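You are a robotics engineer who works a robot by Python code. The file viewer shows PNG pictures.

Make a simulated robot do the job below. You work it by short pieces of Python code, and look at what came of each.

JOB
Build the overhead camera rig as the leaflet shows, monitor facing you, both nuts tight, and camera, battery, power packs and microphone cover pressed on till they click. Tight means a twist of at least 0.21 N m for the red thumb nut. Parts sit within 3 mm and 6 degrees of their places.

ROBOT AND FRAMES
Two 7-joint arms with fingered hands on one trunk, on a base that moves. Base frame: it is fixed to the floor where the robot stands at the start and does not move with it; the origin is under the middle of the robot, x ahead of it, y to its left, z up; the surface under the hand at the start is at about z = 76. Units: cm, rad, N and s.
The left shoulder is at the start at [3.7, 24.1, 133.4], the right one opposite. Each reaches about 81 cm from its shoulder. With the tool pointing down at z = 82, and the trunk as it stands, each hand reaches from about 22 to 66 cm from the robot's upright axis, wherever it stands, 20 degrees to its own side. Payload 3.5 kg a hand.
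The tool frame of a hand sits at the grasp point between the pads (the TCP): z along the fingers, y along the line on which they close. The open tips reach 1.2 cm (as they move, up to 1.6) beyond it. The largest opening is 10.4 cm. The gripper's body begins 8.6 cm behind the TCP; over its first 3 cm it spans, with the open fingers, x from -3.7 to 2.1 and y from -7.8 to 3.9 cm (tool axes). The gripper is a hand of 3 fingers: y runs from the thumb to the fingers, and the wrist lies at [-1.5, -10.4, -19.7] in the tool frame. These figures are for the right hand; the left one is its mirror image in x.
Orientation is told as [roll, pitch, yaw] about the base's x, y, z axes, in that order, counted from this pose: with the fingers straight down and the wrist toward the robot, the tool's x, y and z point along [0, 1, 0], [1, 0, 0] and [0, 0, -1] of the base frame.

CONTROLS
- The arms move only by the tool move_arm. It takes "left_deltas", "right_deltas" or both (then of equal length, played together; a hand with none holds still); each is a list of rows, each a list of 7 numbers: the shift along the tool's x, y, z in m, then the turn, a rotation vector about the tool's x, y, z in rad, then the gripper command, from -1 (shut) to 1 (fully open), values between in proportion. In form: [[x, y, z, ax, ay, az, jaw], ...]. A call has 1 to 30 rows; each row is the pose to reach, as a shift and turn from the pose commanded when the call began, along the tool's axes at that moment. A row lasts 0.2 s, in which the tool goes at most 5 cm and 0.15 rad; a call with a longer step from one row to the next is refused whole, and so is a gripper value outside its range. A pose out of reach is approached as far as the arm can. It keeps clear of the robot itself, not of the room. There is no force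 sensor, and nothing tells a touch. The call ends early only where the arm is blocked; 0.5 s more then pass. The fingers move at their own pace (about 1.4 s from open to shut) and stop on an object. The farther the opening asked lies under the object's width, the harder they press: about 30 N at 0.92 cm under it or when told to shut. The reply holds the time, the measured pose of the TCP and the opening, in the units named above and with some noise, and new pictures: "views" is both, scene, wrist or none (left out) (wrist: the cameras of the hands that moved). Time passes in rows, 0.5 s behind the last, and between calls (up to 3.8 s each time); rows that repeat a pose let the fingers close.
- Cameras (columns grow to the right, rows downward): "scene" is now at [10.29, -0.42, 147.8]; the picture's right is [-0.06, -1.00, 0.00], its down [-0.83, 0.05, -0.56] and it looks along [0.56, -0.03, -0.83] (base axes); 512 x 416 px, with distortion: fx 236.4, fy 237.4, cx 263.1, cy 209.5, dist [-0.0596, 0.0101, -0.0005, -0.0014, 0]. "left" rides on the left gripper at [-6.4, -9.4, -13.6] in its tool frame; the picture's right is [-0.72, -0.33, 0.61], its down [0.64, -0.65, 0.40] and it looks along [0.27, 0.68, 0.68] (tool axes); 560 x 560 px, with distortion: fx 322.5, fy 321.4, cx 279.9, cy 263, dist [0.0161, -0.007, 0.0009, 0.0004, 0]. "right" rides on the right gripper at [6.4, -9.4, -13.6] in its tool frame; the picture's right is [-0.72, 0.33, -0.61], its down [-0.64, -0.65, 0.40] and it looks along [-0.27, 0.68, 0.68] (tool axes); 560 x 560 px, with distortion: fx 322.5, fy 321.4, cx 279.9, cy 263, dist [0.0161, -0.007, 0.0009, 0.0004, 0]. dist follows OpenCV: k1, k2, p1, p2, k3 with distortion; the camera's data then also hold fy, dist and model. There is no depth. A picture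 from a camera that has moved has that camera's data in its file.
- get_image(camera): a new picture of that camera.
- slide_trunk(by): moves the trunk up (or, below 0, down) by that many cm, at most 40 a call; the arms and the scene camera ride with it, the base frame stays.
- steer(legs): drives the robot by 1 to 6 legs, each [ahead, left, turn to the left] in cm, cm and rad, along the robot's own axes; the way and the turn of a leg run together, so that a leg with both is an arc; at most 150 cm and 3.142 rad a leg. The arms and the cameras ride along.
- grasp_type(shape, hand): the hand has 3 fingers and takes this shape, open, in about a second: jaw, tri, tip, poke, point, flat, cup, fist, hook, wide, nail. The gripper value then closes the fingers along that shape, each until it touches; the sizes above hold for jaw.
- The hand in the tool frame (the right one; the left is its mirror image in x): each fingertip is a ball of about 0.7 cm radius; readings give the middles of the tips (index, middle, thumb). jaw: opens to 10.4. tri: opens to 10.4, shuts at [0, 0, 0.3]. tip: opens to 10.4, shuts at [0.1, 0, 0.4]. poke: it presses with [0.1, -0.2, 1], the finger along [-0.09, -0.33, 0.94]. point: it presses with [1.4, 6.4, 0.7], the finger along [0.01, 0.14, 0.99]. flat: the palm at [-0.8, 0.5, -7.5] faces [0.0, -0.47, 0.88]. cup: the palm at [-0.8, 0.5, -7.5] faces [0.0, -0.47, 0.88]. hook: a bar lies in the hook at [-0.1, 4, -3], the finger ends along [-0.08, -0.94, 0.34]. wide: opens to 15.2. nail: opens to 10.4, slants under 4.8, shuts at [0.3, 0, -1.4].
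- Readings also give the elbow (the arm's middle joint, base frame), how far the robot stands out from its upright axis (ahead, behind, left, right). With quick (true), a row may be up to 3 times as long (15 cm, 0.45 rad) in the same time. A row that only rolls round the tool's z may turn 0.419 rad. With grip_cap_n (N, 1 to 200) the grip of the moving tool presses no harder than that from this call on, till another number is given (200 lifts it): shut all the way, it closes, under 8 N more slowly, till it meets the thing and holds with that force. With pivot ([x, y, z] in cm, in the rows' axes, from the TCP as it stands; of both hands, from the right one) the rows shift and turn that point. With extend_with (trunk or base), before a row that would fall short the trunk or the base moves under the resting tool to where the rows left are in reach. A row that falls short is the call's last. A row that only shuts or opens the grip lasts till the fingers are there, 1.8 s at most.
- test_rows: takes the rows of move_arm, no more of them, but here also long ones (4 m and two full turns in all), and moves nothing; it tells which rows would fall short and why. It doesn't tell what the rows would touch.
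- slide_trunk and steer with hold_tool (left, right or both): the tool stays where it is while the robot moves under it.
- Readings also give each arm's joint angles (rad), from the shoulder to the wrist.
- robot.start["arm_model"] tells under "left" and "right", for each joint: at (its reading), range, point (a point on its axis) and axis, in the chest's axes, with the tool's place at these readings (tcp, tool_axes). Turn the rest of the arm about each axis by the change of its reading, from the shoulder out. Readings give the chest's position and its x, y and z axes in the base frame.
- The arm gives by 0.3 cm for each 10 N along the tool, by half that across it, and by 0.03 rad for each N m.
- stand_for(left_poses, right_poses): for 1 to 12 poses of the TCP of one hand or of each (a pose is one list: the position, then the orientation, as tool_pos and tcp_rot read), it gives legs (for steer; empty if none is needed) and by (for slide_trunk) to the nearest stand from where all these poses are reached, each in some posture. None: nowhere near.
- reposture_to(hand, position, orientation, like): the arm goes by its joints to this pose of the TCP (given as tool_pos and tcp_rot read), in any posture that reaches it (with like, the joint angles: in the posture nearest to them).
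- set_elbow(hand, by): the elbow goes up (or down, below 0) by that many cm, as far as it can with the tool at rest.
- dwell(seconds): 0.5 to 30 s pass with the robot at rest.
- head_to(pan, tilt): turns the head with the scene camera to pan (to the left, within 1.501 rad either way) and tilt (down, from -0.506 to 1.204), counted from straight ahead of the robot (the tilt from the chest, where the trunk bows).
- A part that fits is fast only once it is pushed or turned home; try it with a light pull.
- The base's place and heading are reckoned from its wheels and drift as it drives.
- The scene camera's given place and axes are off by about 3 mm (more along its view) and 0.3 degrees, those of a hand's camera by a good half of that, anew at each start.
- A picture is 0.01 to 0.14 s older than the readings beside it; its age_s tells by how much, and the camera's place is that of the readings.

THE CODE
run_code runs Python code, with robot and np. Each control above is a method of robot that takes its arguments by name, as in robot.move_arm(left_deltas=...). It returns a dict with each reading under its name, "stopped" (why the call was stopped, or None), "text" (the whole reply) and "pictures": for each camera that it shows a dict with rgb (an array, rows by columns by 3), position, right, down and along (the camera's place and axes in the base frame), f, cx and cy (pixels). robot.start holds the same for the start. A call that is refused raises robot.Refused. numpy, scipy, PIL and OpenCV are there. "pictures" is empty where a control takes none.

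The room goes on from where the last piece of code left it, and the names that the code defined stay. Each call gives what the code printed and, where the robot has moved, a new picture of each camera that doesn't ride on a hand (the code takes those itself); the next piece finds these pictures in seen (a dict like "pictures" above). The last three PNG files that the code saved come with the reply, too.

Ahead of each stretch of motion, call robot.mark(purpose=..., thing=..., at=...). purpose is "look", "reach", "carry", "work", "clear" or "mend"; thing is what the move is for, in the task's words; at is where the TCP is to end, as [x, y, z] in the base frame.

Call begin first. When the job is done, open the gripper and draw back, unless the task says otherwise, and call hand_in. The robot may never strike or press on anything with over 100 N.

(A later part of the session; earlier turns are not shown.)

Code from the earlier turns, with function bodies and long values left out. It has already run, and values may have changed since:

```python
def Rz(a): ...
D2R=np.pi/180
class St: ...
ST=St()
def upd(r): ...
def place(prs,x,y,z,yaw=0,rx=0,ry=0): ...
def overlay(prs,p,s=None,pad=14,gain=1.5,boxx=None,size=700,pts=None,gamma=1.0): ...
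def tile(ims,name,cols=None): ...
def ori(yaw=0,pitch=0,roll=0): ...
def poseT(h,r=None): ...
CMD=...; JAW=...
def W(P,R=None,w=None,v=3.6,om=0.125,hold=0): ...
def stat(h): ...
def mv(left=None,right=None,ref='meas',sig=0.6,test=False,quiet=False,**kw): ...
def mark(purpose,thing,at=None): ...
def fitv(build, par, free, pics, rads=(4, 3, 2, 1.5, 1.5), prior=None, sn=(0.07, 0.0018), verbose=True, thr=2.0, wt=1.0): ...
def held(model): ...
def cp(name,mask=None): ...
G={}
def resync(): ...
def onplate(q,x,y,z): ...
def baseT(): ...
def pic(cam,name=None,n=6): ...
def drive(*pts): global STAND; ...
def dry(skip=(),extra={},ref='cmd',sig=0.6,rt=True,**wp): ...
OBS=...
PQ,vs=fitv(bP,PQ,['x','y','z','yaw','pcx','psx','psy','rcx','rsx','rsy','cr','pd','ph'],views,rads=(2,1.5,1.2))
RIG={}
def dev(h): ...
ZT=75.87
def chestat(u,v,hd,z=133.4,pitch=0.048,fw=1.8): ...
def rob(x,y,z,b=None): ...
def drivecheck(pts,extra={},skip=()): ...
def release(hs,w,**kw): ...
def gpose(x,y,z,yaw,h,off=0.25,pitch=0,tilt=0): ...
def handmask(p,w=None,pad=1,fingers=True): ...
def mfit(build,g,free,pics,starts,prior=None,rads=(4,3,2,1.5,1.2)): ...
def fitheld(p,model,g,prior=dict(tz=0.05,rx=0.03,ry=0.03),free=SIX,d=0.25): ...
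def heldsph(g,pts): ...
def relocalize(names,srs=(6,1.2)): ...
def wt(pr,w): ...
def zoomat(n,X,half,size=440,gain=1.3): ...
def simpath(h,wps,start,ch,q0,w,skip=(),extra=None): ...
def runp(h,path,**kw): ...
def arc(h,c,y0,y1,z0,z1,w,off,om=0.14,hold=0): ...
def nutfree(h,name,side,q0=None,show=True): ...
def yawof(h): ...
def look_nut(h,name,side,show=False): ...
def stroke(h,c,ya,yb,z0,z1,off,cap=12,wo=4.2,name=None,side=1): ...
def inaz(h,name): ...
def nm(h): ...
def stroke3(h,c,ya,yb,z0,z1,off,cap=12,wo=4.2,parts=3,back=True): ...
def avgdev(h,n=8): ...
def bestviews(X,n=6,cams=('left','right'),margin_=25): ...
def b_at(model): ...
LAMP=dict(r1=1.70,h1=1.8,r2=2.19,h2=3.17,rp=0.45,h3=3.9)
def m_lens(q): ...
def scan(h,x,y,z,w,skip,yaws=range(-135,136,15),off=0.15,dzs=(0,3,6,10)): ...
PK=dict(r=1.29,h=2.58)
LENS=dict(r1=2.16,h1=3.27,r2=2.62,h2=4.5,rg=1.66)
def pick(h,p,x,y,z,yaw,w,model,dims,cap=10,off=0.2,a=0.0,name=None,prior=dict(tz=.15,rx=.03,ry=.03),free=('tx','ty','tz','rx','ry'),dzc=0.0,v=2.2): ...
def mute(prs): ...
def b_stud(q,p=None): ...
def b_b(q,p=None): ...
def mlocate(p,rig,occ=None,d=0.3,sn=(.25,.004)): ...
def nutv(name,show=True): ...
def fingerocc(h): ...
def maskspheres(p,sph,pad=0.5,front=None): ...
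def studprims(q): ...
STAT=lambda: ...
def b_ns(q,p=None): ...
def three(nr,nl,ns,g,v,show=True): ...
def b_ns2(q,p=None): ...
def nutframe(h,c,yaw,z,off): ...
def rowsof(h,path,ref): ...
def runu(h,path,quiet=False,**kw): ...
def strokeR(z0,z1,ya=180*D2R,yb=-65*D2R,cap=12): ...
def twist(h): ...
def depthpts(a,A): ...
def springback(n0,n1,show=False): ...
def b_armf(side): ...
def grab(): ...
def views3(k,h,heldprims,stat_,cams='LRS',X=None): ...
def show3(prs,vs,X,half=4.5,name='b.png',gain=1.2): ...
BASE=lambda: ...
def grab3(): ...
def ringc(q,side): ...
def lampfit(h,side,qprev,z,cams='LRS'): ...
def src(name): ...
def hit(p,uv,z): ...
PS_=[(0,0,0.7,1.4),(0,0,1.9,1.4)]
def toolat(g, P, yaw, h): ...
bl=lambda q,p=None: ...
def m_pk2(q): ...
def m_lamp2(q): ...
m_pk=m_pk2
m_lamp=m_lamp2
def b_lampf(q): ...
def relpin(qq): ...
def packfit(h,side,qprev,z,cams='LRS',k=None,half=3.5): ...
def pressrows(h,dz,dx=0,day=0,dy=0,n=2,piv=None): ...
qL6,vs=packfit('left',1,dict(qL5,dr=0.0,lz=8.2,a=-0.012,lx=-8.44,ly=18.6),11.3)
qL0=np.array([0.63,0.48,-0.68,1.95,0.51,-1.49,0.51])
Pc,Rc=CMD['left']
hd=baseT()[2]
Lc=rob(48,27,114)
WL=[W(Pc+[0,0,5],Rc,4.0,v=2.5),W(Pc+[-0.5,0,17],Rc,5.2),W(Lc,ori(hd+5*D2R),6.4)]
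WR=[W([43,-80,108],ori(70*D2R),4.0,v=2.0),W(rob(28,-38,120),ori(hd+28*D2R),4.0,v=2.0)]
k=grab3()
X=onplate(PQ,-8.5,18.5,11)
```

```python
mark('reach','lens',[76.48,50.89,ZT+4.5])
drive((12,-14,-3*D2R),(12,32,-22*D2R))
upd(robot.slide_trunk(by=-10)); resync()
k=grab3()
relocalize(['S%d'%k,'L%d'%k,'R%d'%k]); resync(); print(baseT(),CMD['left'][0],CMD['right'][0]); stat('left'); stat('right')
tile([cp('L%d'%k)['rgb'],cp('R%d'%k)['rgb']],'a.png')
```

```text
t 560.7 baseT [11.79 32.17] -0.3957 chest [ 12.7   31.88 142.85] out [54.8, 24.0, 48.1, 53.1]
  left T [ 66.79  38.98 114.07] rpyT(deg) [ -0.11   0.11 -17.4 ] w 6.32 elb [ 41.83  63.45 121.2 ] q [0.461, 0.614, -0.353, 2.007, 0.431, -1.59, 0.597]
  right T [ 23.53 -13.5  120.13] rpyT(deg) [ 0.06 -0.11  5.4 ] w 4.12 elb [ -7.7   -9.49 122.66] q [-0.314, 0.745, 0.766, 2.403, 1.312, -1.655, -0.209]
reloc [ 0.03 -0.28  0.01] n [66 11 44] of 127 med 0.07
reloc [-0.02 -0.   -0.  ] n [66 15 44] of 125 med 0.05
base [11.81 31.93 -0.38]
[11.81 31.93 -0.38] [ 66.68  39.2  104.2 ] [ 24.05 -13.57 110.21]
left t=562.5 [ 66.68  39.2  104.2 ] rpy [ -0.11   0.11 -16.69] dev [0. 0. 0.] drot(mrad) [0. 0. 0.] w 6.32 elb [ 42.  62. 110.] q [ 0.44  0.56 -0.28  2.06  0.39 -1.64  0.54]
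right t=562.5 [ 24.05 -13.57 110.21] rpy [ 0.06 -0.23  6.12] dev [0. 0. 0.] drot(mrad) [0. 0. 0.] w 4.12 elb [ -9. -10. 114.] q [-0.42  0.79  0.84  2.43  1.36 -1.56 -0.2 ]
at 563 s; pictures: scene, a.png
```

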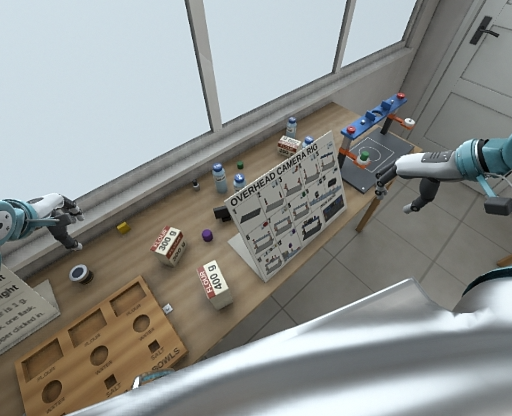

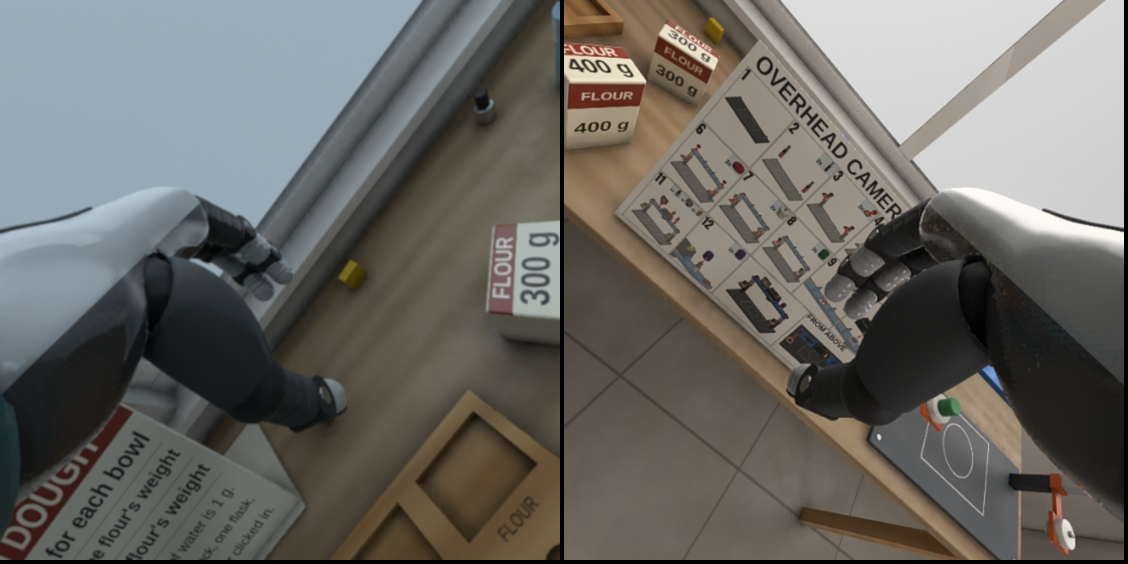

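```python
print(LENS)
Pg,Rg=gpose(76.48,50.89,ZT+4.5,-15*D2R,'left',off=0.2)
WL=[W(Pg+[-1.5,-2,15],Rg,6.4),W(Pg+[0,0,5],Rg,6.4)]
dry(left=WL+[W(Pg,Rg,6.4)],skip=('lens','table'))
Xl=np.array([76.48,50.89,ZT+2.5]); bv=bestviews(Xl,3); print(bv)
tile([zoomat(n,Xl,4,size=480) for n in bv]+[zoomat('S%d'%k,Xl,5,size=480)],'a.png')
```

```text
{'r1': 2.16, 'h1': 3.27, 'r2': 2.62, 'h2': 4.5, 'rg': 1.66}
left n 11 end [76.43 50.7  80.37] rpy [  0.   0. -15.] ikerr 0.00 q [ 0.41  0.51 -0.25  1.02  0.53 -0.69  0.07] elb [ 41.  61. 109.] | wall 3.7(finger@10)
arm-arm 36.1
every row is in reach
['R46', 'R45', 'R47']
at 563 s; pictures: scene, a.png
```

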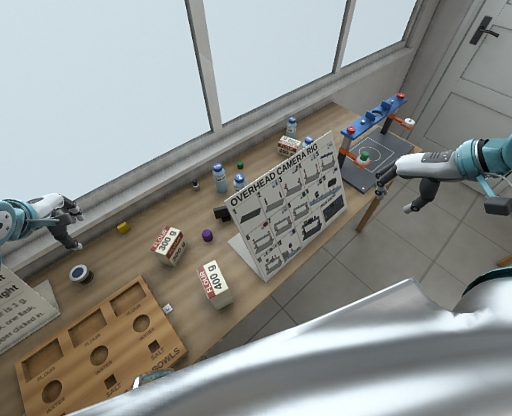

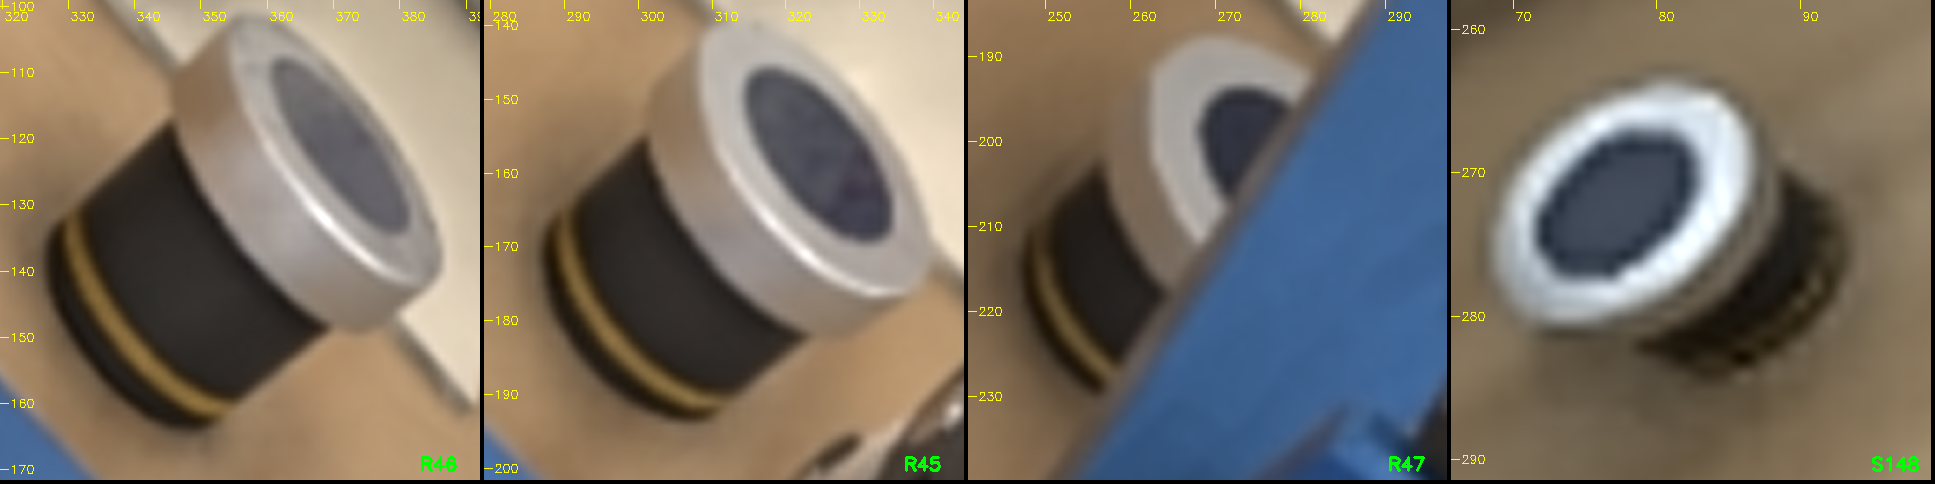

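```python
mv(left=WL,ref='cmd')
n=nm('left'); p=pic('left',n)
qn=mfit(b_at(m_lens),dict(LENS,x=76.48,y=50.89),['x','y'],[handmask(p)],[{},{'x':.4},{'x':-.4},{'y':.4},{'y':-.4}])
tile([overlay(b_at(m_lens)(qn),p,size=700,pad=30),p['rgb']],'a.png')
```

```text
left t=564.7 [76.41 51.01 85.18] rpy [  0.11  -0.06 -15.14] dev [-0.02  0.31 -0.19] drot(mrad) [ 2. -1. -2.] w 6.32 elb [ 41.  64. 110.] q [ 0.37  0.58 -0.21  1.24  0.53 -0.86  0.14]
score 0.72 {'x': 76.582, 'y': 50.939}
at 565 s; pictures: scene, a.png
```

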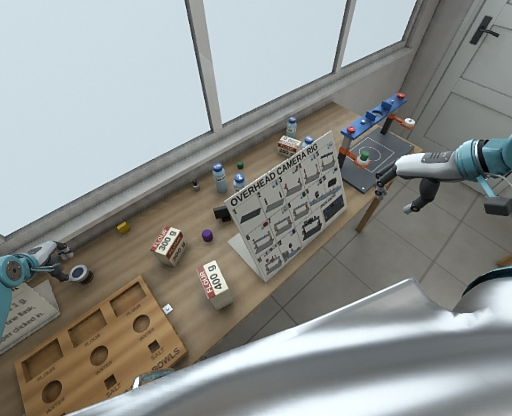

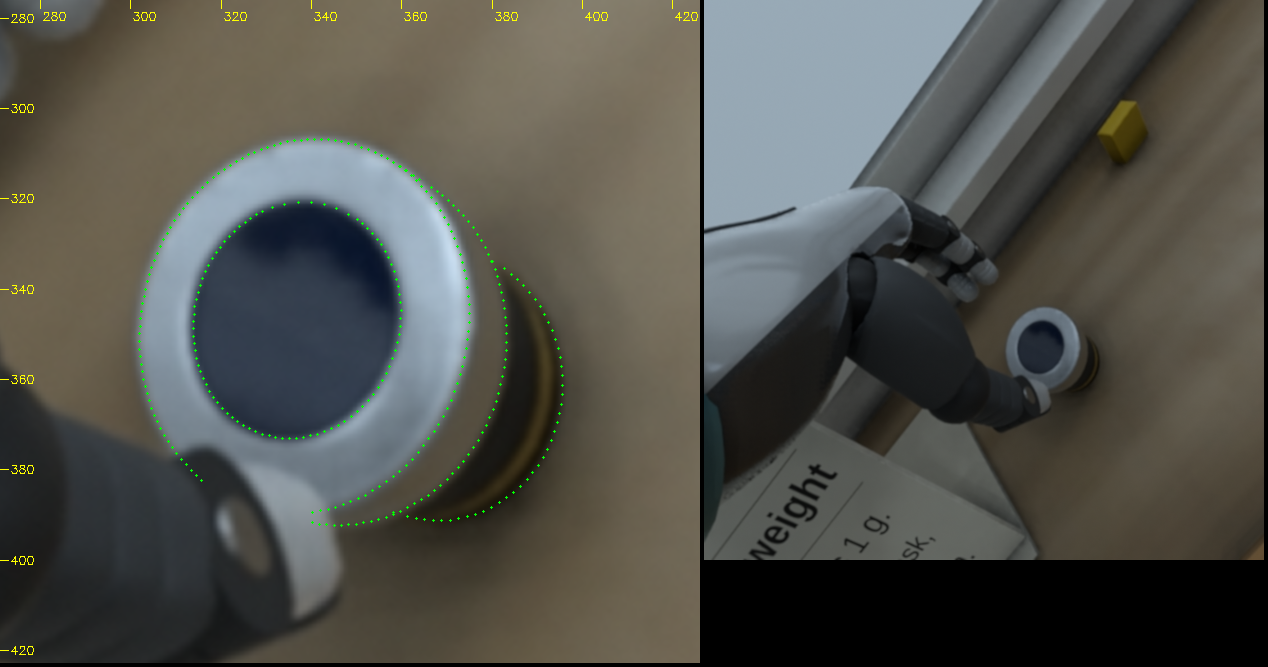

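```python
g,p=pick('left',p,qn['x'],qn['y'],ZT+4.5,-15*D2R,6.4,m_lens,LENS,cap=12,off=0.2)
print(dev('left'),poseT('left')[0][2]-ZT)
```

```text
to [76.52 50.53 80.37]
left t=565.8 [76.56 50.71 80.36] rpy [  0.17  -0.06 -15.14] dev [ 0.03  0.19 -0.01] drot(mrad) [ 3. -1. -6.] w 6.32 elb [ 41.  61. 109.] q [ 0.42  0.51 -0.25  1.01  0.54 -0.69  0.06]
left t=567.2 [76.51 50.6  80.28] rpy [  0.11  -0.11 -14.74] dev [-0.01  0.08 -0.09] drot(mrad) [ 2. -2.  1.] w 4.52 elb [ 41.  61. 109.] q [ 0.41  0.5  -0.24  1.02  0.52 -0.69  0.07]
tips [[-0.58, 2.88, 0.47], [1.1, 3.07, 0.42], [0.07, -3.06, 0.37]]
guess tz 4.32
score 0.66 {'tx': 0.381, 'ty': 0.065, 'tz': 4.35, 'rx': -0.004, 'ry': 0.007}
[-0.01  0.08 -0.09] 4.410000000000011
at 567 s; pictures: scene, left.png
```

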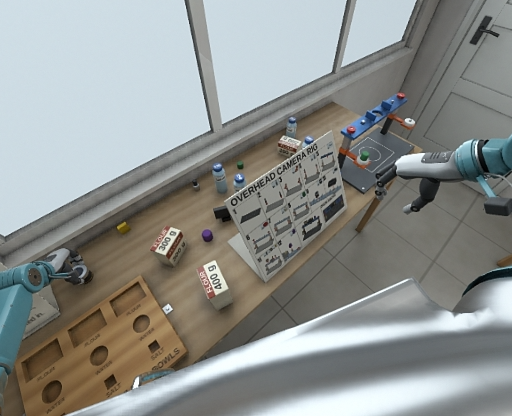

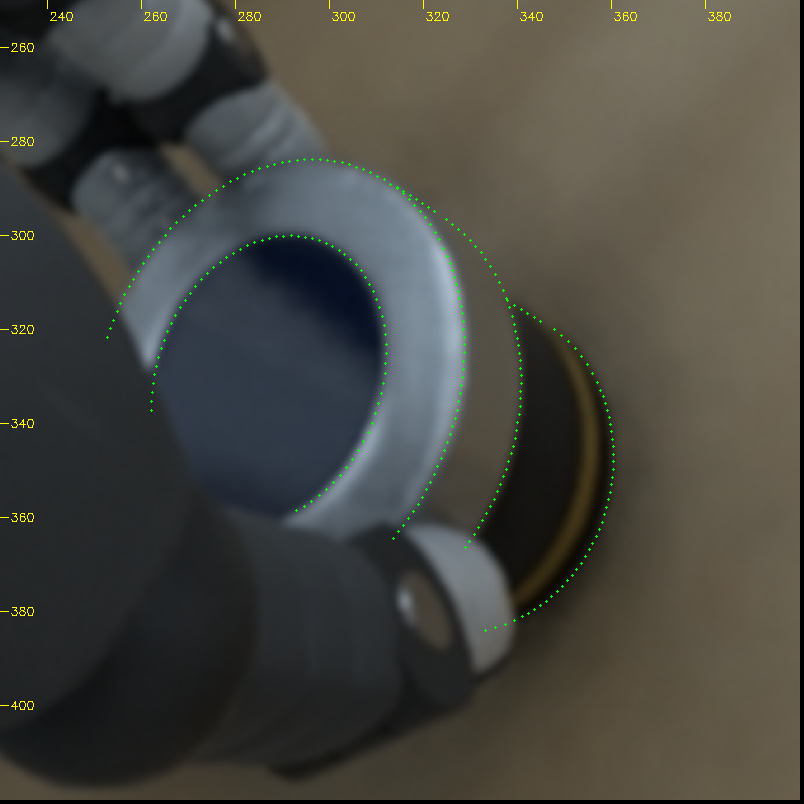

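```python
OBS.pop('lens',None)
LENSS=[(0,0,1.2,2.4),(0,0,3.2,2.7)]
EX={'left':heldsph(G['left'],LENSS)}
b=baseT(); PR,RR=CMD['right']; relP=Rz(-b[2])@(PR-[b[0],b[1],0]); relR=Rz(-b[2])@RR
qR=np.array(ST.r['right_joint angles'])
for st in [(12.5,-18,70,133),(13,-21,72,133),(13,-24,72,133),(13,-20,66,133)]:
    print(st); ch=chestat(st[0],st[1],st[2]*D2R,st[3])
    for yaw in(80,87):
        Pg,Rg=gpose(82.08,-16.1,ZT+1.85,yaw*D2R,'right',off=0.2)
        P0=np.array([st[0],st[1],0])+Rz(st[2]*D2R)@relP
        simpath('right',[(np.array([76,Pg[1],104]),Rg),(Pg+[0,0,15],Rg),(Pg,Rg)],(P0,Rz(st[2]*D2R)@relR),ch,qR,4.0,skip=('pk1','table'))
Pc,Rc=CMD['left']; w=JAW['left']
WL=[W(Pc+[-0.5,-0.5,10],Rc,w),W(rob(45,18,112),ori(b[2]-5*D2R),w)]
dry(left=WL,extra=EX,skip=('table',))
```

```text
(12.5, -18, 70, 133)
  q [ 0.07  0.73  0.68  0.52  1.32 -1.05 -1.64] err 0.01 marg 0.14 j4 maxdq 0.24 wall 2.2(finger), leaflet 3.4(upper), b135 7.1(finger), b180 10.3(cam)
  q [ 0.24  0.82  0.59  0.22  1.35 -1.1  -1.9 ] err 0.20 marg 0.15 j4 maxdq 0.39 wall 2.5(knuckle), leaflet 4.8(upper), b135 6.9(finger), b180 10.6(cam)
(13, -21, 72, 133)
  q [ 0.02  0.69  0.69  0.63  1.3  -1.03 -1.55] err 0.01 marg 0.14 j4 maxdq 0.20 wall 2.2(finger), leaflet 3.1(upper), b135 7.1(finger), b180 10.0(fore)
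  q [ 0.13  0.76  0.63  0.42  1.34 -1.09 -1.75] err 0.01 marg 0.14 j4 maxdq 0.28 wall 2.5(knuckle), leaflet 4.4(upper), b135 6.9(finger), b180 10.6(cam)
(13, -24, 72, 133)
  q [ 0.07  0.69  0.6   0.63  1.3  -0.99 -1.49] err 0.01 marg 0.15 j4 maxdq 0.20 wall 2.2(finger), leaflet 3.3(upper), b135 7.1(finger), b180 9.7(fore)
  q [ 0.19  0.75  0.55  0.42  1.34 -1.05 -1.7 ] err 0.01 marg 0.16 j4 maxdq 0.28 wall 2.5(knuckle), leaflet 4.7(upper), b135 6.9(finger), b180 10.6(cam)
(13, -20, 66, 133)
  q [ 0.17  0.71  0.48  0.56  1.33 -1.   -1.56] err 0.01 marg 0.16 j4 maxdq 0.22 wall 2.2(finger), leaflet 3.6(upper), b135 7.1(finger), b180 10.2(fore)
  q [ 0.4   0.78  0.4   0.2   1.35 -1.06 -1.86] err 0.04 marg 0.16 j4 maxdq 0.44 wall 2.5(knuckle), leaflet 4.9(upper), b135 6.9(finger), b180 10.6(cam)
left n 14 end [ 60.28  31.79 112.  ] rpy [  0.   0. -27.] ikerr 0.00 q [ 0.66  0.41 -0.41  2.22  0.44 -1.96  0.57] elb [ 46.  56. 111.] | 
arm-arm 36.1
every row is in reach
at 567 s; pictures: scene
```

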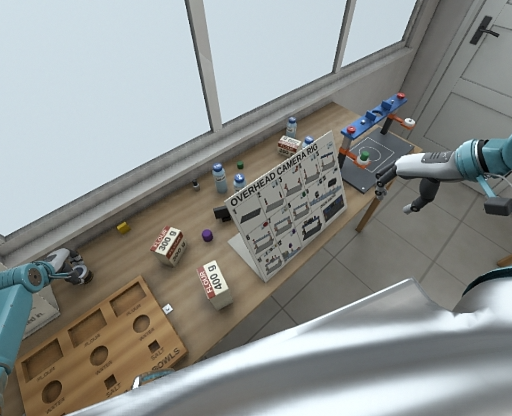

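```python
WL=[W(Pc+[-0.5,-0.5,10],Rc,w),W(rob(47,18,110),ori(b[2]-10*D2R),w)]
dry(left=WL,extra=EX,skip=('table',))
mark('carry','lens',onplate(PQ,0,0,19.3))
mv(left=WL,ref='cmd')
drivecheck([(13,-22,70*D2R)],EX)
drivecheck([(11.5,5,24*D2R),(13,-22,70*D2R)],EX)
```

```text
left n 13 end [ 62.13  31.05 110.  ] rpy [  0.   0. -32.] ikerr 0.00 q [ 0.64  0.43 -0.41  2.13  0.48 -1.82  0.48] elb [ 45.  57. 111.] | 
arm-arm 36.1
every row is in reach
left t=570.3 [ 62.13  31.08 109.99] rpy [  0.29  -0.23 -31.81] dev [-0.    0.03 -0.01] drot(mrad) [ 2. -6.  3.] w 4.37 elb [ 45.  57. 111.] q [ 0.64  0.43 -0.42  2.14  0.47 -1.82  0.48]
drive: max u 13.0 right/leaflet 6.6(finger)
drive: max u 13.0 right/leaflet 6.6(finger)
at 570 s; pictures: scene
```

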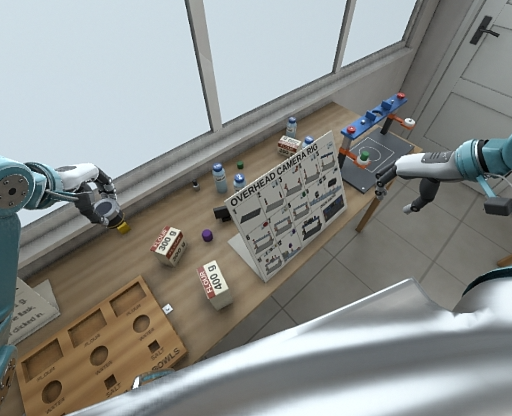

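```python
mark('reach','green power pack',[82.08,-16.1,ZT+1.85])
drive((11.5,5,24*D2R),(13,-22,70*D2R))
k=grab3()
relocalize(['S%d'%k,'L%d'%k,'R%d'%k]); resync(); print(baseT(),CMD['left'][0],CMD['right'][0])
Pg,Rg=gpose(82.08,-16.1,ZT+1.85,84*D2R,'right',off=0.25)
WR=[W([74,-15,105],ori(88*D2R),4.0),W(Pg+[-0.7,0,15],Rg,4.0),W(Pg+[0,0,4.5],Rg,4.0)]
dry(right=WR+[W(Pg,Rg,4.0)],skip=('pk1','table'))
tile([cp('L%d'%k)['rgb'],cp('R%d'%k)['rgb']],'a.png')
```

```text
t 575.0 baseT [ 13.23 -22.38] 1.2178 chest [ 13.68 -20.5  132.96] out [53.4, 24.0, 42.7, 54.1]
  left T [ 12.27  27.63 109.95] rpyT(deg) [ 0.4  -0.23 59.86] w 4.33 elb [-13.17  10.12 110.82] q [0.635, 0.433, -0.415, 2.136, 0.471, -1.817, 0.476]
  right T [ 58.13  -8.97 110.13] rpyT(deg) [ 0.06 -0.06 97.73] w 4.12 elb [ 55.62 -41.81 114.21] q [-0.421, 0.787, 0.84, 2.433, 1.363, -1.562, -0.197]
reloc [-0.04  0.35  0.  ] n [55 37 29] of 127 med 0.07
reloc [-0. -0. -0.] n [60 37 29] of 126 med 0.07
base [ 13.18 -22.03   1.22]
[ 13.18 -22.03   1.22] [ 12.16  27.98 109.95] [ 58.07  -8.56 110.13]
right n 15 end [ 81.83 -16.07  77.72] rpy [ 0.  0. 84.] ikerr 0.01 q [ 0.15  0.73  0.55  0.52  1.34 -1.04 -1.63] elb [ 58. -30. 112.] | wall 2.4(knuckle@14), leaflet 3.9(upper@12)
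arm-arm 36.1
every row is in reach
at 575 s; pictures: scene, a.png
```

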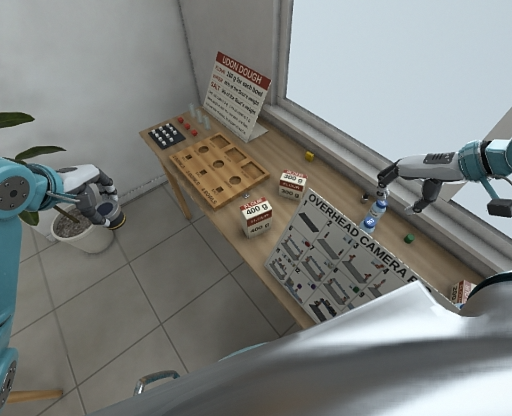

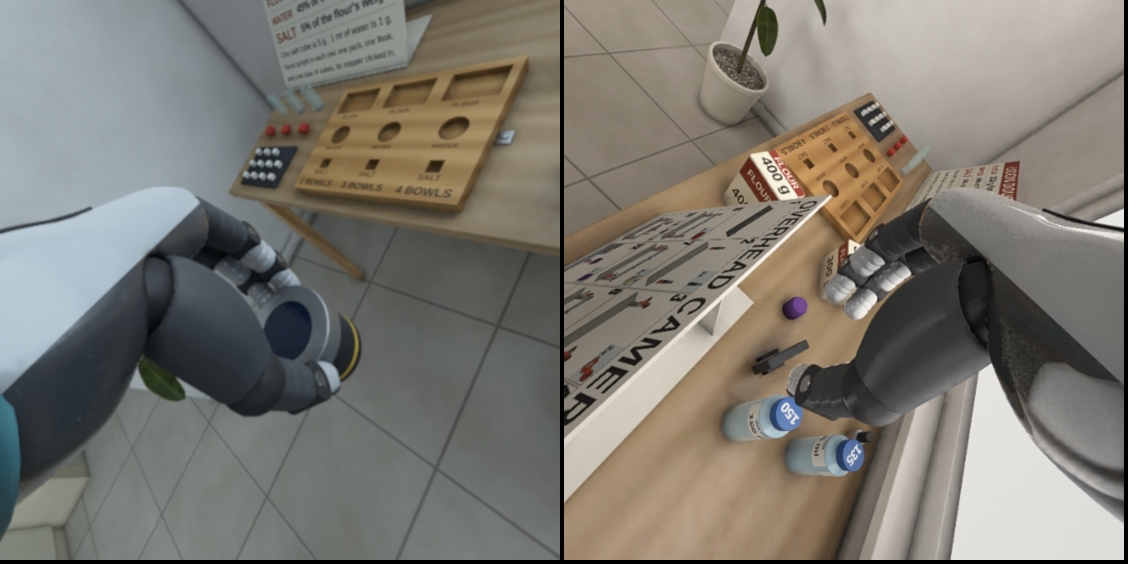

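```python
pL=cp('L%d'%k); print(ST.r['left_fingertips'])
g=mfit(held(m_lens),G['left'],['tx','ty','tz','rx','ry'],[handmask(pL,fingers=False)],[{},{'ry':.15,'tx':.5},{'ry':-.15,'tx':-.5},{'ry':.15,'tx':-.5},{'ry':-.15,'tx':.5},{'rx':.15,'ty':.5},{'rx':-.15,'ty':-.5},{'rx':.15,'ty':-.5},{'rx':-.15,'ty':.5}],dict(tz=.3,rx=.3,ry=.3),rads=(7,5,4,3,2,1.5,1.2))
tile([overlay(held(m_lens)(g,pL),pL,boxx=(230,250,400,420),size=800,gain=1.5),overlay(held(m_lens)(G['left'],pL),pL,boxx=(230,250,400,420),size=800,gain=1.5)],'a.png')
```

```text
[[-0.65, 2.72, 0.44], [1.1, 3.07, 0.42], [-0.16, -3.13, 0.3]]
score 0.60 {'tx': 0.565, 'ty': 0.322, 'tz': 4.572, 'rx': -0.034, 'ry': 0.028}
at 575 s; pictures: a.png
```

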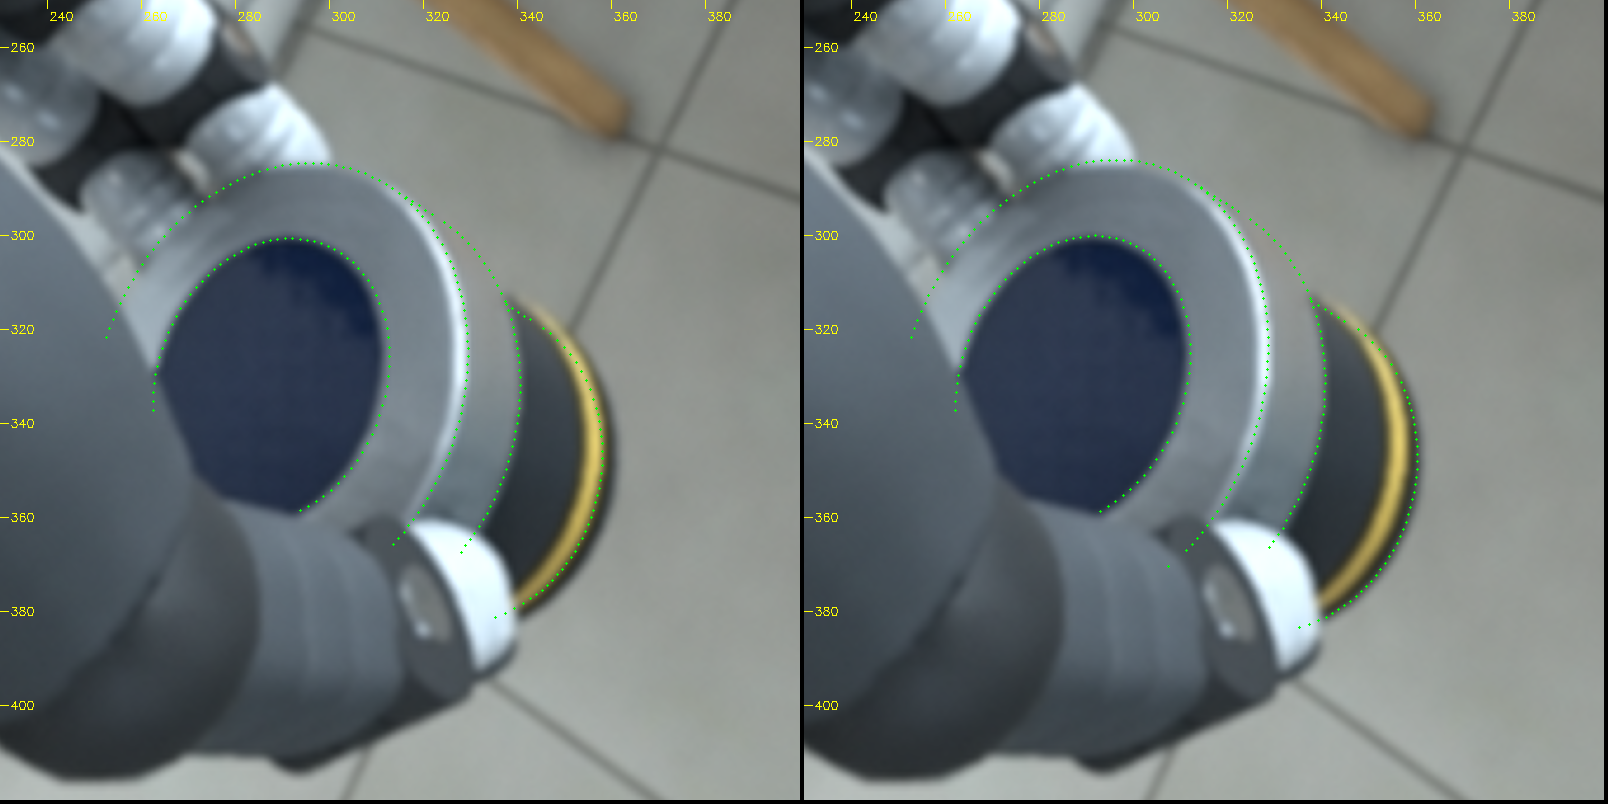

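```python
mv(right=WR,ref='cmd')
k=grab3(); p=cp('R%d'%k)
qk=mfit(b_at(m_pk),dict(PK,x=82.08,y=-16.1),['x','y'],[handmask(p)],[{},{'x':.4},{'x':-.4},{'y':.4},{'y':-.4}])
tile([overlay(b_at(m_pk)(qk),p,size=600,pad=30),p['rgb']],'a.png')
```

```text
right t=578.3 [ 81.65 -16.02  82.17] rpy [ 0.17 -0.06 84.11] dev [-0.18  0.06 -0.05] drot(mrad) [1. 3. 2.] w 4.12 elb [ 57. -34. 111.] q [-0.05  0.72  0.6   0.89  1.31 -1.11 -1.36]
score 0.71 {'x': 82.014, 'y': -16.064}
at 578 s; pictures: scene, a.png
```

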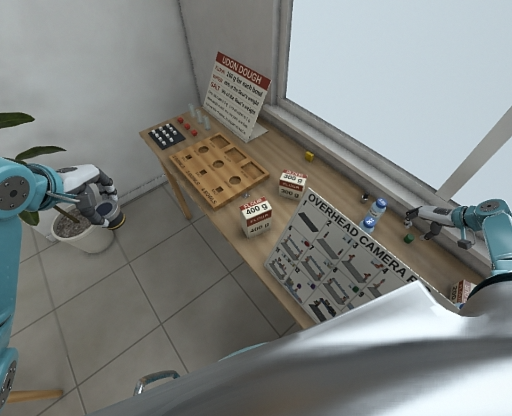

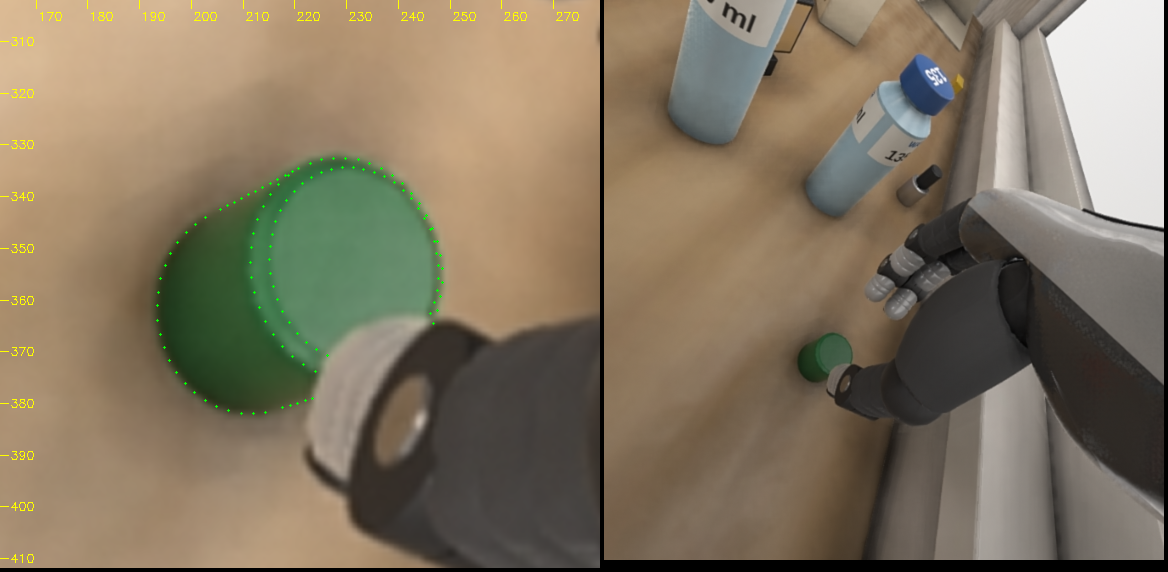

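```python
g,p=pick('right',p,qk['x'],qk['y'],ZT+1.75,84*D2R,4.0,m_pk,PK,cap=20,off=0.28,prior=dict(tz=.05,rx=.02,ry=.02))
print(dev('right'),poseT('right')[0][2]-ZT)
OBS.pop('pk1',None); EX['right']=heldsph(G['right'],PS_)
Pc,Rc=CMD['right']; w=JAW['right']
WR=[W(Pc+[-0.5,0,12],Rc,w),W([74,-15,106],ori(92*D2R),w),W(rob(28,-38,110),ori(baseT()[2]+40*D2R),w)]
dry(right=WR,extra=EX,skip=('table',))
```

```text
to [ 81.94 -16.23  77.62]
right t=579.5 [ 81.93 -16.27  77.49] rpy [ 0.23 -0.17 84.11] dev [-0.01 -0.04 -0.13] drot(mrad) [4. 6. 5.] w 4.12 elb [ 59. -29. 112.] q [ 0.18  0.73  0.55  0.47  1.33 -1.04 -1.66]
right t=580.9 [ 81.98 -16.29  77.52] rpy [ 0.17 -0.06 84.11] dev [ 0.05 -0.06 -0.1 ] drot(mrad) [2. 6. 5.] w 1.74 elb [ 59. -29. 112.] q [ 0.18  0.73  0.55  0.47  1.33 -1.04 -1.66]
tips [[0.58, 1.61, 0.42], [-1.05, 1.42, 0.43], [0.06, -1.75, 0.24]]
guess tz 1.66
score 0.54 {'tx': -0.114, 'ty': 0.132, 'tz': 1.657, 'rx': 0.004, 'ry': -0.003}
[ 0.05 -0.06 -0.1 ] 1.6499999999999915
right n 15 end [ 58.5   -8.83 110.  ] rpy [  0.    0.  109.9] ikerr 0.01 q [-0.44  0.86  0.84  2.33  1.51 -1.55 -0.42] elb [ 57. -42. 116.] | wall 2.4(finger@0), leaflet 3.8(upper@1)
arm-arm 36.1
every row is in reach
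at 581 s; pictures: scene, right.png
```

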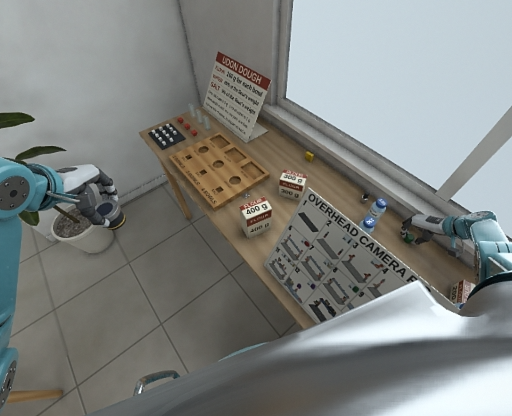

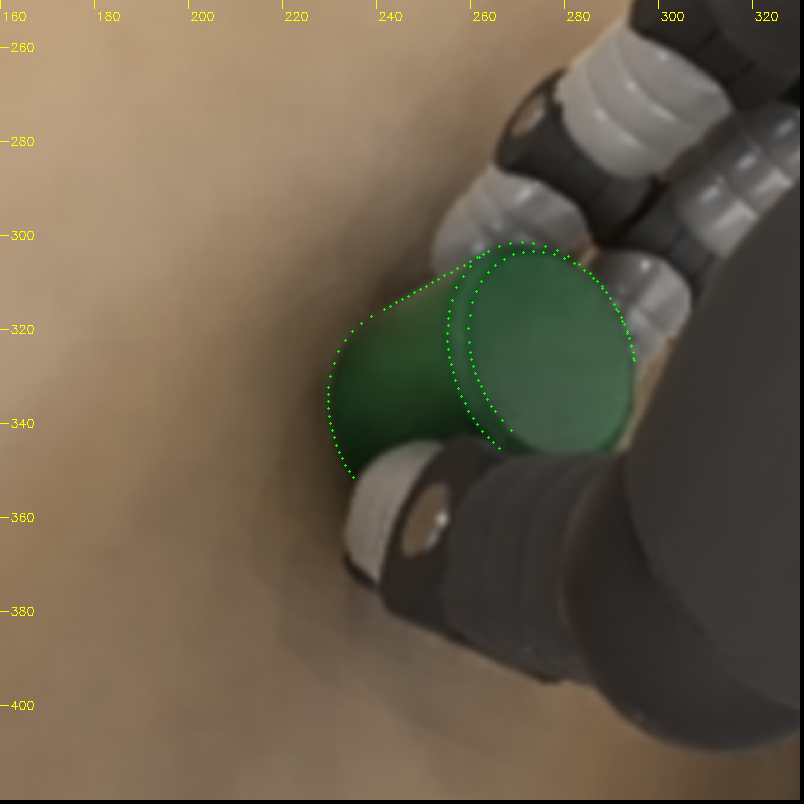

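```python
mark('carry','green power pack',onplate(PQ,-8.5,-18.5,13))
mv(right=WR,ref='cmd')
b=baseT(); rel={}
for h in['left','right']:
    P,R=CMD[h]; rel[h]=(Rz(-b[2])@(P+[0,0,10]-[b[0],b[1],0]),Rz(-b[2])@R,np.array(ST.r[h+'_joint angles']))
def fromstand(h,st): return (np.array([st[0],st[1],0])+Rz(st[2]*D2R)@rel[h][0],Rz(st[2]*D2R)@rel[h][1])
for st in [(11.5,-60,15),(11.5,-66,10),(11.5,-68,0),(11.5,-72,10)]:
    print(st); ch=chestat(st[0],st[1],st[2]*D2R,143,pitch=0.02,fw=0.6)
    Pg=onplate(PQ,-8.5,-18.5,12.7); Rg=ori(88*D2R)
    simpath('right',[(Pg+[-1,-1,14],Rg),(Pg,Rg)],fromstand('right',st),ch,rel['right'][2],1.7,skip=('lampR','armR'))
    for yaw in(-55,-35,-15):
        Pg=onplate(PQ,0,0,19.25); Rg=ori(yaw*D2R)
        simpath('left',[(Pg+[0,0,10],Rg),(Pg,Rg)],fromstand('left',st),ch,rel['left'][2],6.4,skip=())
```

```text
right t=584.4 [ 58.35  -8.93 110.02] rpy [  0.06  -0.17 110.13] dev [-0.15 -0.1   0.02] drot(mrad) [2. 2. 4.] w 1.62 elb [ 57. -42. 115.] q [-0.42  0.84  0.84  2.34  1.5  -1.57 -0.42]
(11.5, -60, 15)
  q [-0.29  0.58  0.01  1.66  1.23 -1.19 -1.44] err 0.00 marg 0.21 j4 maxdq 0.12 rbridge 2.9(finger), postR 3.1(finger), nutR 3.7(back), upR 5.2(back)
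  q [ 0.61 -0.14 -1.04  1.12  0.62 -0.93 -0.31] err 0.00 marg 0.25 j6 maxdq 0.11 rbridge -0.1(finger), nutR 11.6(finger), nutL 12.1(thumb), upR 12.6(finger)
  q [ 0.54 -0.14 -1.08  1.22  0.26 -0.96  0.21] err 0.00 marg 0.24 j6 maxdq 0.10 rbridge -0.1(finger), nutR 12.7(finger), nutL 13.3(thumb), upR 13.8(finger)
  q [ 0.5  -0.19 -1.12  1.23 -0.03 -1.08  0.67] err 0.00 marg 0.21 j2 maxdq 0.09 rbridge 0.2(finger), nutR 14.2(finger), leaflet 14.2(finger), nutL 14.3(finger)
(11.5, -66, 10)
  q [-0.08  0.58 -0.3   1.66  1.14 -1.12 -1.25] err 0.00 marg 0.19 j4 maxdq 0.13 rbridge 2.9(finger), postR 3.1(finger), nutR 3.7(back), upR 5.2(back)
  q [ 0.53  0.1  -0.92  1.36  0.65 -1.   -0.33] err 0.00 marg 0.27 j6 maxdq 0.09 rbridge -0.1(finger), nutR 11.6(finger), nutL 12.1(thumb), upR 12.6(finger)
  q [ 0.46  0.09 -0.95  1.46  0.31 -1.02  0.16] err 0.00 marg 0.25 j6 maxdq 0.08 rbridge -0.1(finger), nutR 12.7(finger), nutL 13.3(thumb), upR 13.8(finger)
  q [ 0.43  0.04 -0.99  1.48  0.01 -1.13  0.61] err 0.00 marg 0.24 j6 maxdq 0.08 rbridge 0.2(finger), nutR 14.2(finger), nutL 14.8(thumb), upR 15.3(finger)
(11.5, -68, 0)
  q [ 0.18  0.49 -0.57  1.53  1.12 -1.14 -1.24] err 0.00 marg 0.19 j4 maxdq 0.16 rbridge 2.9(finger), postR 3.1(finger), nutR 3.7(back), upR 5.2(back)
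  q [ 0.4   0.3  -0.79  1.58  0.62 -1.02 -0.24] err 0.00 marg 0.28 j6 maxdq 0.09 rbridge -0.1(finger), nutR 11.6(finger), nutL 12.1(thumb), upR 12.6(finger)
  q [ 0.34  0.27 -0.81  1.67  0.28 -1.06  0.23] err 0.00 marg 0.27 j6 maxdq 0.08 rbridge -0.1(finger), nutR 12.7(finger), nutL 13.3(thumb), upR 13.8(finger)
  q [ 0.32  0.22 -0.86  1.68 -0.02 -1.19  0.66] err 0.00 marg 0.25 j6 maxdq 0.08 rbridge 0.2(finger), nutR 14.2(finger), nutL 14.8(thumb), upR 15.3(finger)
(11.5, -72, 10)
  q [ 0.01  0.52 -0.47  1.67  1.04 -1.06 -1.09] err 0.00 marg 0.16 j4 maxdq 0.15 rbridge 2.9(finger), postR 3.1(finger), nutR 3.7(back), upR 5.2(back)
  q [ 0.49  0.22 -0.83  1.44  0.75 -1.03 -0.44] err 0.00 marg 0.28 j6 maxdq 0.09 rbridge -0.1(finger), nutR 11.6(finger), nutL 12.1(thumb), upR 12.6(finger)
  q [ 0.42  0.21 -0.85  1.55  0.41 -1.02  0.04] err 0.00 marg 0.27 j6 maxdq 0.08 rbridge -0.1(finger), nutR 12.7(finger), nutL 13.3(thumb), upR 13.8(finger)
  q [ 0.38  0.17 -0.89  1.59  0.09 -1.11  0.5 ] err 0.00 marg 0.25 j6 maxdq 0.08 rbridge 0.2(finger), nutR 14.2(finger), nutL 14.8(thumb), upR 15.3(finger)
at 584 s; pictures: scene
```

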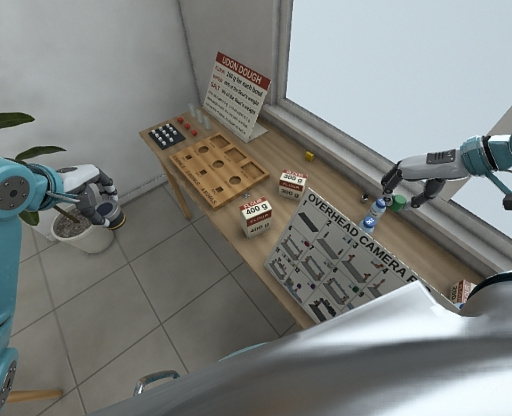

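```python
upd(robot.slide_trunk(by=10)); resync()
pts=[(11.5,-43,42*D2R),(11.5,-63,13*D2R)]
c=drivecheck(pts,EX)
if c>4:
    drive(*pts)
    k=grab3()
    relocalize(['S%d'%k,'L%d'%k,'R%d'%k]); resync(); print(baseT(),CMD['left'][0],CMD['right'][0])
    tile([cp('L%d'%k)['rgb'],cp('R%d'%k)['rgb']],'a.png')
```

```text
drive: max u 13.8 
t 589.8 baseT [ 10.97 -62.94] 0.2041 chest [ 11.28 -63.03 142.95] out [53.3, 24.0, 42.2, 55.4]
  left T [ 52.67 -35.71 120.  ] rpyT(deg) [ 0.4  -0.11  2.35] w 4.38 elb [ 23.52 -24.21 121.26] q [0.621, 0.422, -0.417, 2.087, 0.468, -1.794, 0.457]
  right T [ 46.24 -94.53 119.94] rpyT(deg) [-0.   -0.4  52.32] w 1.6 elb [  17.94 -110.76  125.43] q [-0.41, 0.86, 0.784, 2.304, 1.487, -1.555, -0.417]
reloc [0.29 0.13 0.01] n [58 42 15] of 127 med 0.06
reloc [-0.   -0.01  0.  ] n [59 53 19] of 131 med 0.06
base [ 11.26 -62.83   0.22]
[ 11.26 -62.83   0.22] [ 52.6  -35.06 120.  ] [ 46.94 -93.96 119.94]
at 590 s; pictures: scene, a.png
```

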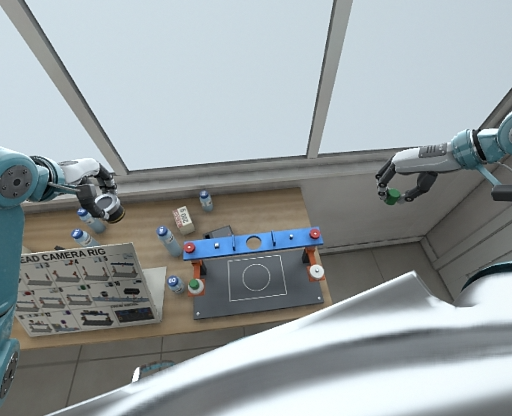

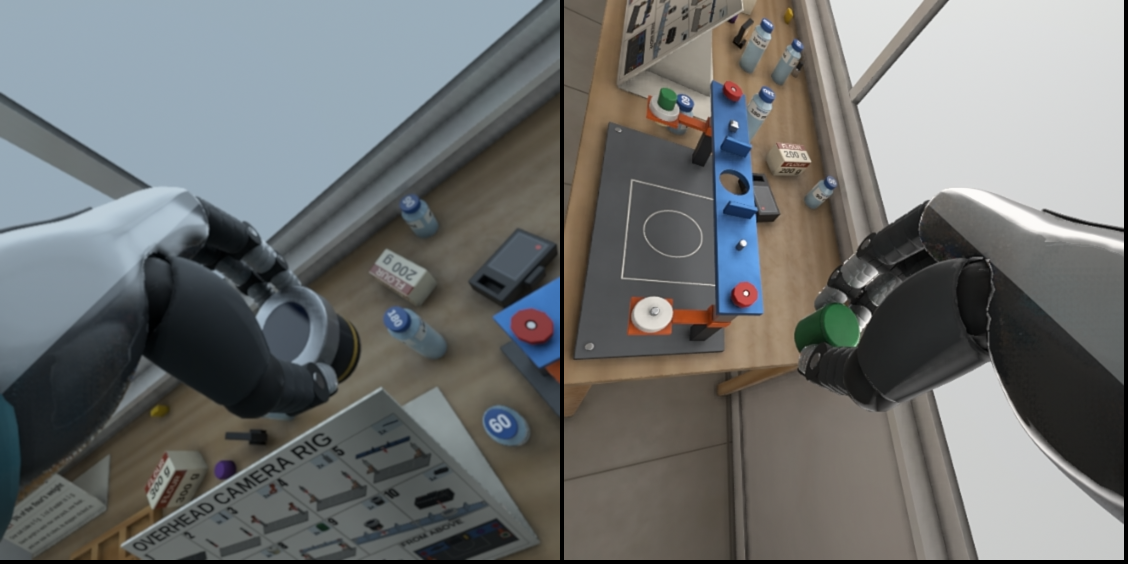

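```python
pR=handmask(cp('R%d'%k)); gR=G['right']=fitheld(cp('R%d'%k),m_pk,G['right'],prior=dict(tz=.05,rx=.02,ry=.02),free=['tx','ty','tz','rx','ry'],d=0.15)
print(ST.r['right_fingertips'])
vR=mlocate(pR,BASE(),held(m_pk)(gR,pR))
qR0=dict(cx=0.02,cy=0.03,cz=-0.05,a=0,dr=0,lx=-8.49,ly=-18.52,lz=7.87,lax=0,lay=0)
qR0,vv=fitv(lambda q,p=None: BASE()+[wt(x,3) for x in b_armf(-1)(q)+b_lampf(q)],qR0,['cx','cy','cz','a','dr','lx','ly','lz'],[vR],prior=dict(cx=.05,cy=.05,cz=.05,dr=.01,lz=.03),sn=(.1,.002),wt=.3)
print(ringc(qR0,-1))
PRh,RRh=toolat(dict(gR,rx=0,ry=0),onplate(PQ,qR0['lx'],qR0['ly'],12.8),88*D2R,'right')
PLh,RLh=toolat(G['left'],onplate(PQ,-0.5,3,23.5),-55*D2R,'left')
WR=[W(PRh+[-1,-1,14],RRh,JAW['right']),W(PRh,RRh,JAW['right'],v=2.0)]
WL=[W(PLh,RLh,JAW['left'],v=2.5)]
dry(left=WL,right=WR,extra=EX,skip=('armR','lampR'))
```

```text
score 0.69 {'tx': -0.147, 'ty': 0.065, 'tz': 1.626, 'rx': 0.018, 'ry': -0.009}
[[0.71, 1.57, 0.36], [-1.05, 1.42, 0.43], [0.05, -1.75, 0.33]]
view score 0.87 [ 0.   -0.15  0.  ]
fit: cx=0.012(0.024), cy=0.027(0.026), cz=-0.047(0.046), a=-0.006(0.004), dr=-0.000(0.008), lx=-8.511(0.030), ly=-18.511(0.024), lz=7.861(0.030) | rms 0.12 n 1466
    R154 [-0.01  0.   -0.03] [-0.   0.4  0. ]
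[ -8.5  -18.42   9.67]
left n 14 end [ 52.22 -61.7  105.01] rpy [ -0.4   0.2 -55. ] ikerr 0.01 q [ 0.62  0.07 -0.9   1.56  0.67 -1.24 -0.23] elb [ 26. -35. 119.] | rbridge 2.5(held@13)
right n 14 end [ 44.32 -83.09  91.58] rpy [ 0.  0. 88.] ikerr 0.01 q [-0.2   0.62 -0.13  1.73  1.2  -1.17 -1.29] elb [  20. -103.  118.] | rbridge 3.4(finger@13), postR 3.9(held@13)
arm-arm 16.1
every row is in reach
at 590 s; pictures: scene
```

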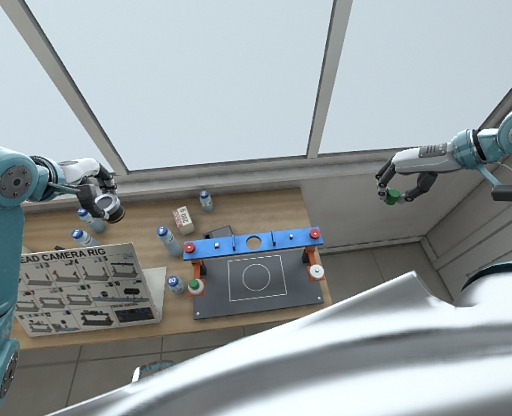

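```python
mv(left=WL,right=WR,ref='cmd')
qR1,vs=packfit('right',-1,qR0,12.0)
```

```text
left t=593.0 [ 52.1  -61.57 105.05] rpy [ -0.4   -0.06 -55.4 ] dev [-0.12  0.13  0.04] drot(mrad) [-4. -2. -7.] w 4.29 elb [ 27. -34. 120.] q [ 0.65  0.1  -0.95  1.56  0.71 -1.21 -0.19]
right t=593.0 [ 44.35 -83.11  91.57] rpy [ 0.06  0.17 87.9 ] dev [ 0.03 -0.02 -0.01] drot(mrad) [-3.  1. -2.] w 1.6 elb [  20. -103.  118.] q [-0.21  0.62 -0.13  1.74  1.2  -1.17 -1.28]
score 0.74 {'tx': -0.116, 'ty': 0.061, 'tz': 1.635, 'rx': 0.023, 'ry': 0.006}
view score 0.99 [ 0.03 -0.15 -0.12]
view score 0.66 [-0.2  -0.12 -0.03]
view score 0.85 [-0.03  0.17  0.02]
fit: px=-8.761(0.017), py=-18.614(0.023), pz=12.808(0.021), ax=-0.026(0.007), ay=0.010(0.005), lx=-8.533(0.022), ly=-18.455(0.020), lz=7.867(0.018), lax=0.013(0.006), lay=0.003(0.007), cx=0.002(0.012), cy=0.029(0.010), cz=-0.065(0.020), a=-0.006(0.001), dr=0.002(0.003) | rms 0.11 n 4351
    L155 [-0.    0.02 -0.02] [ 0.5 -0.1 -0.1]
    R155 [-0.01 -0.01 -0.01] [-0.2  0.2 -0.1]
    S155 [-0.01  0.02  0.01] [-0.   0.2  0.9]
ring [ -8.51 -18.42   9.67] pack-lamp [-0.26 -0.09  1.75]
at 593 s; pictures: scene, b.png
```

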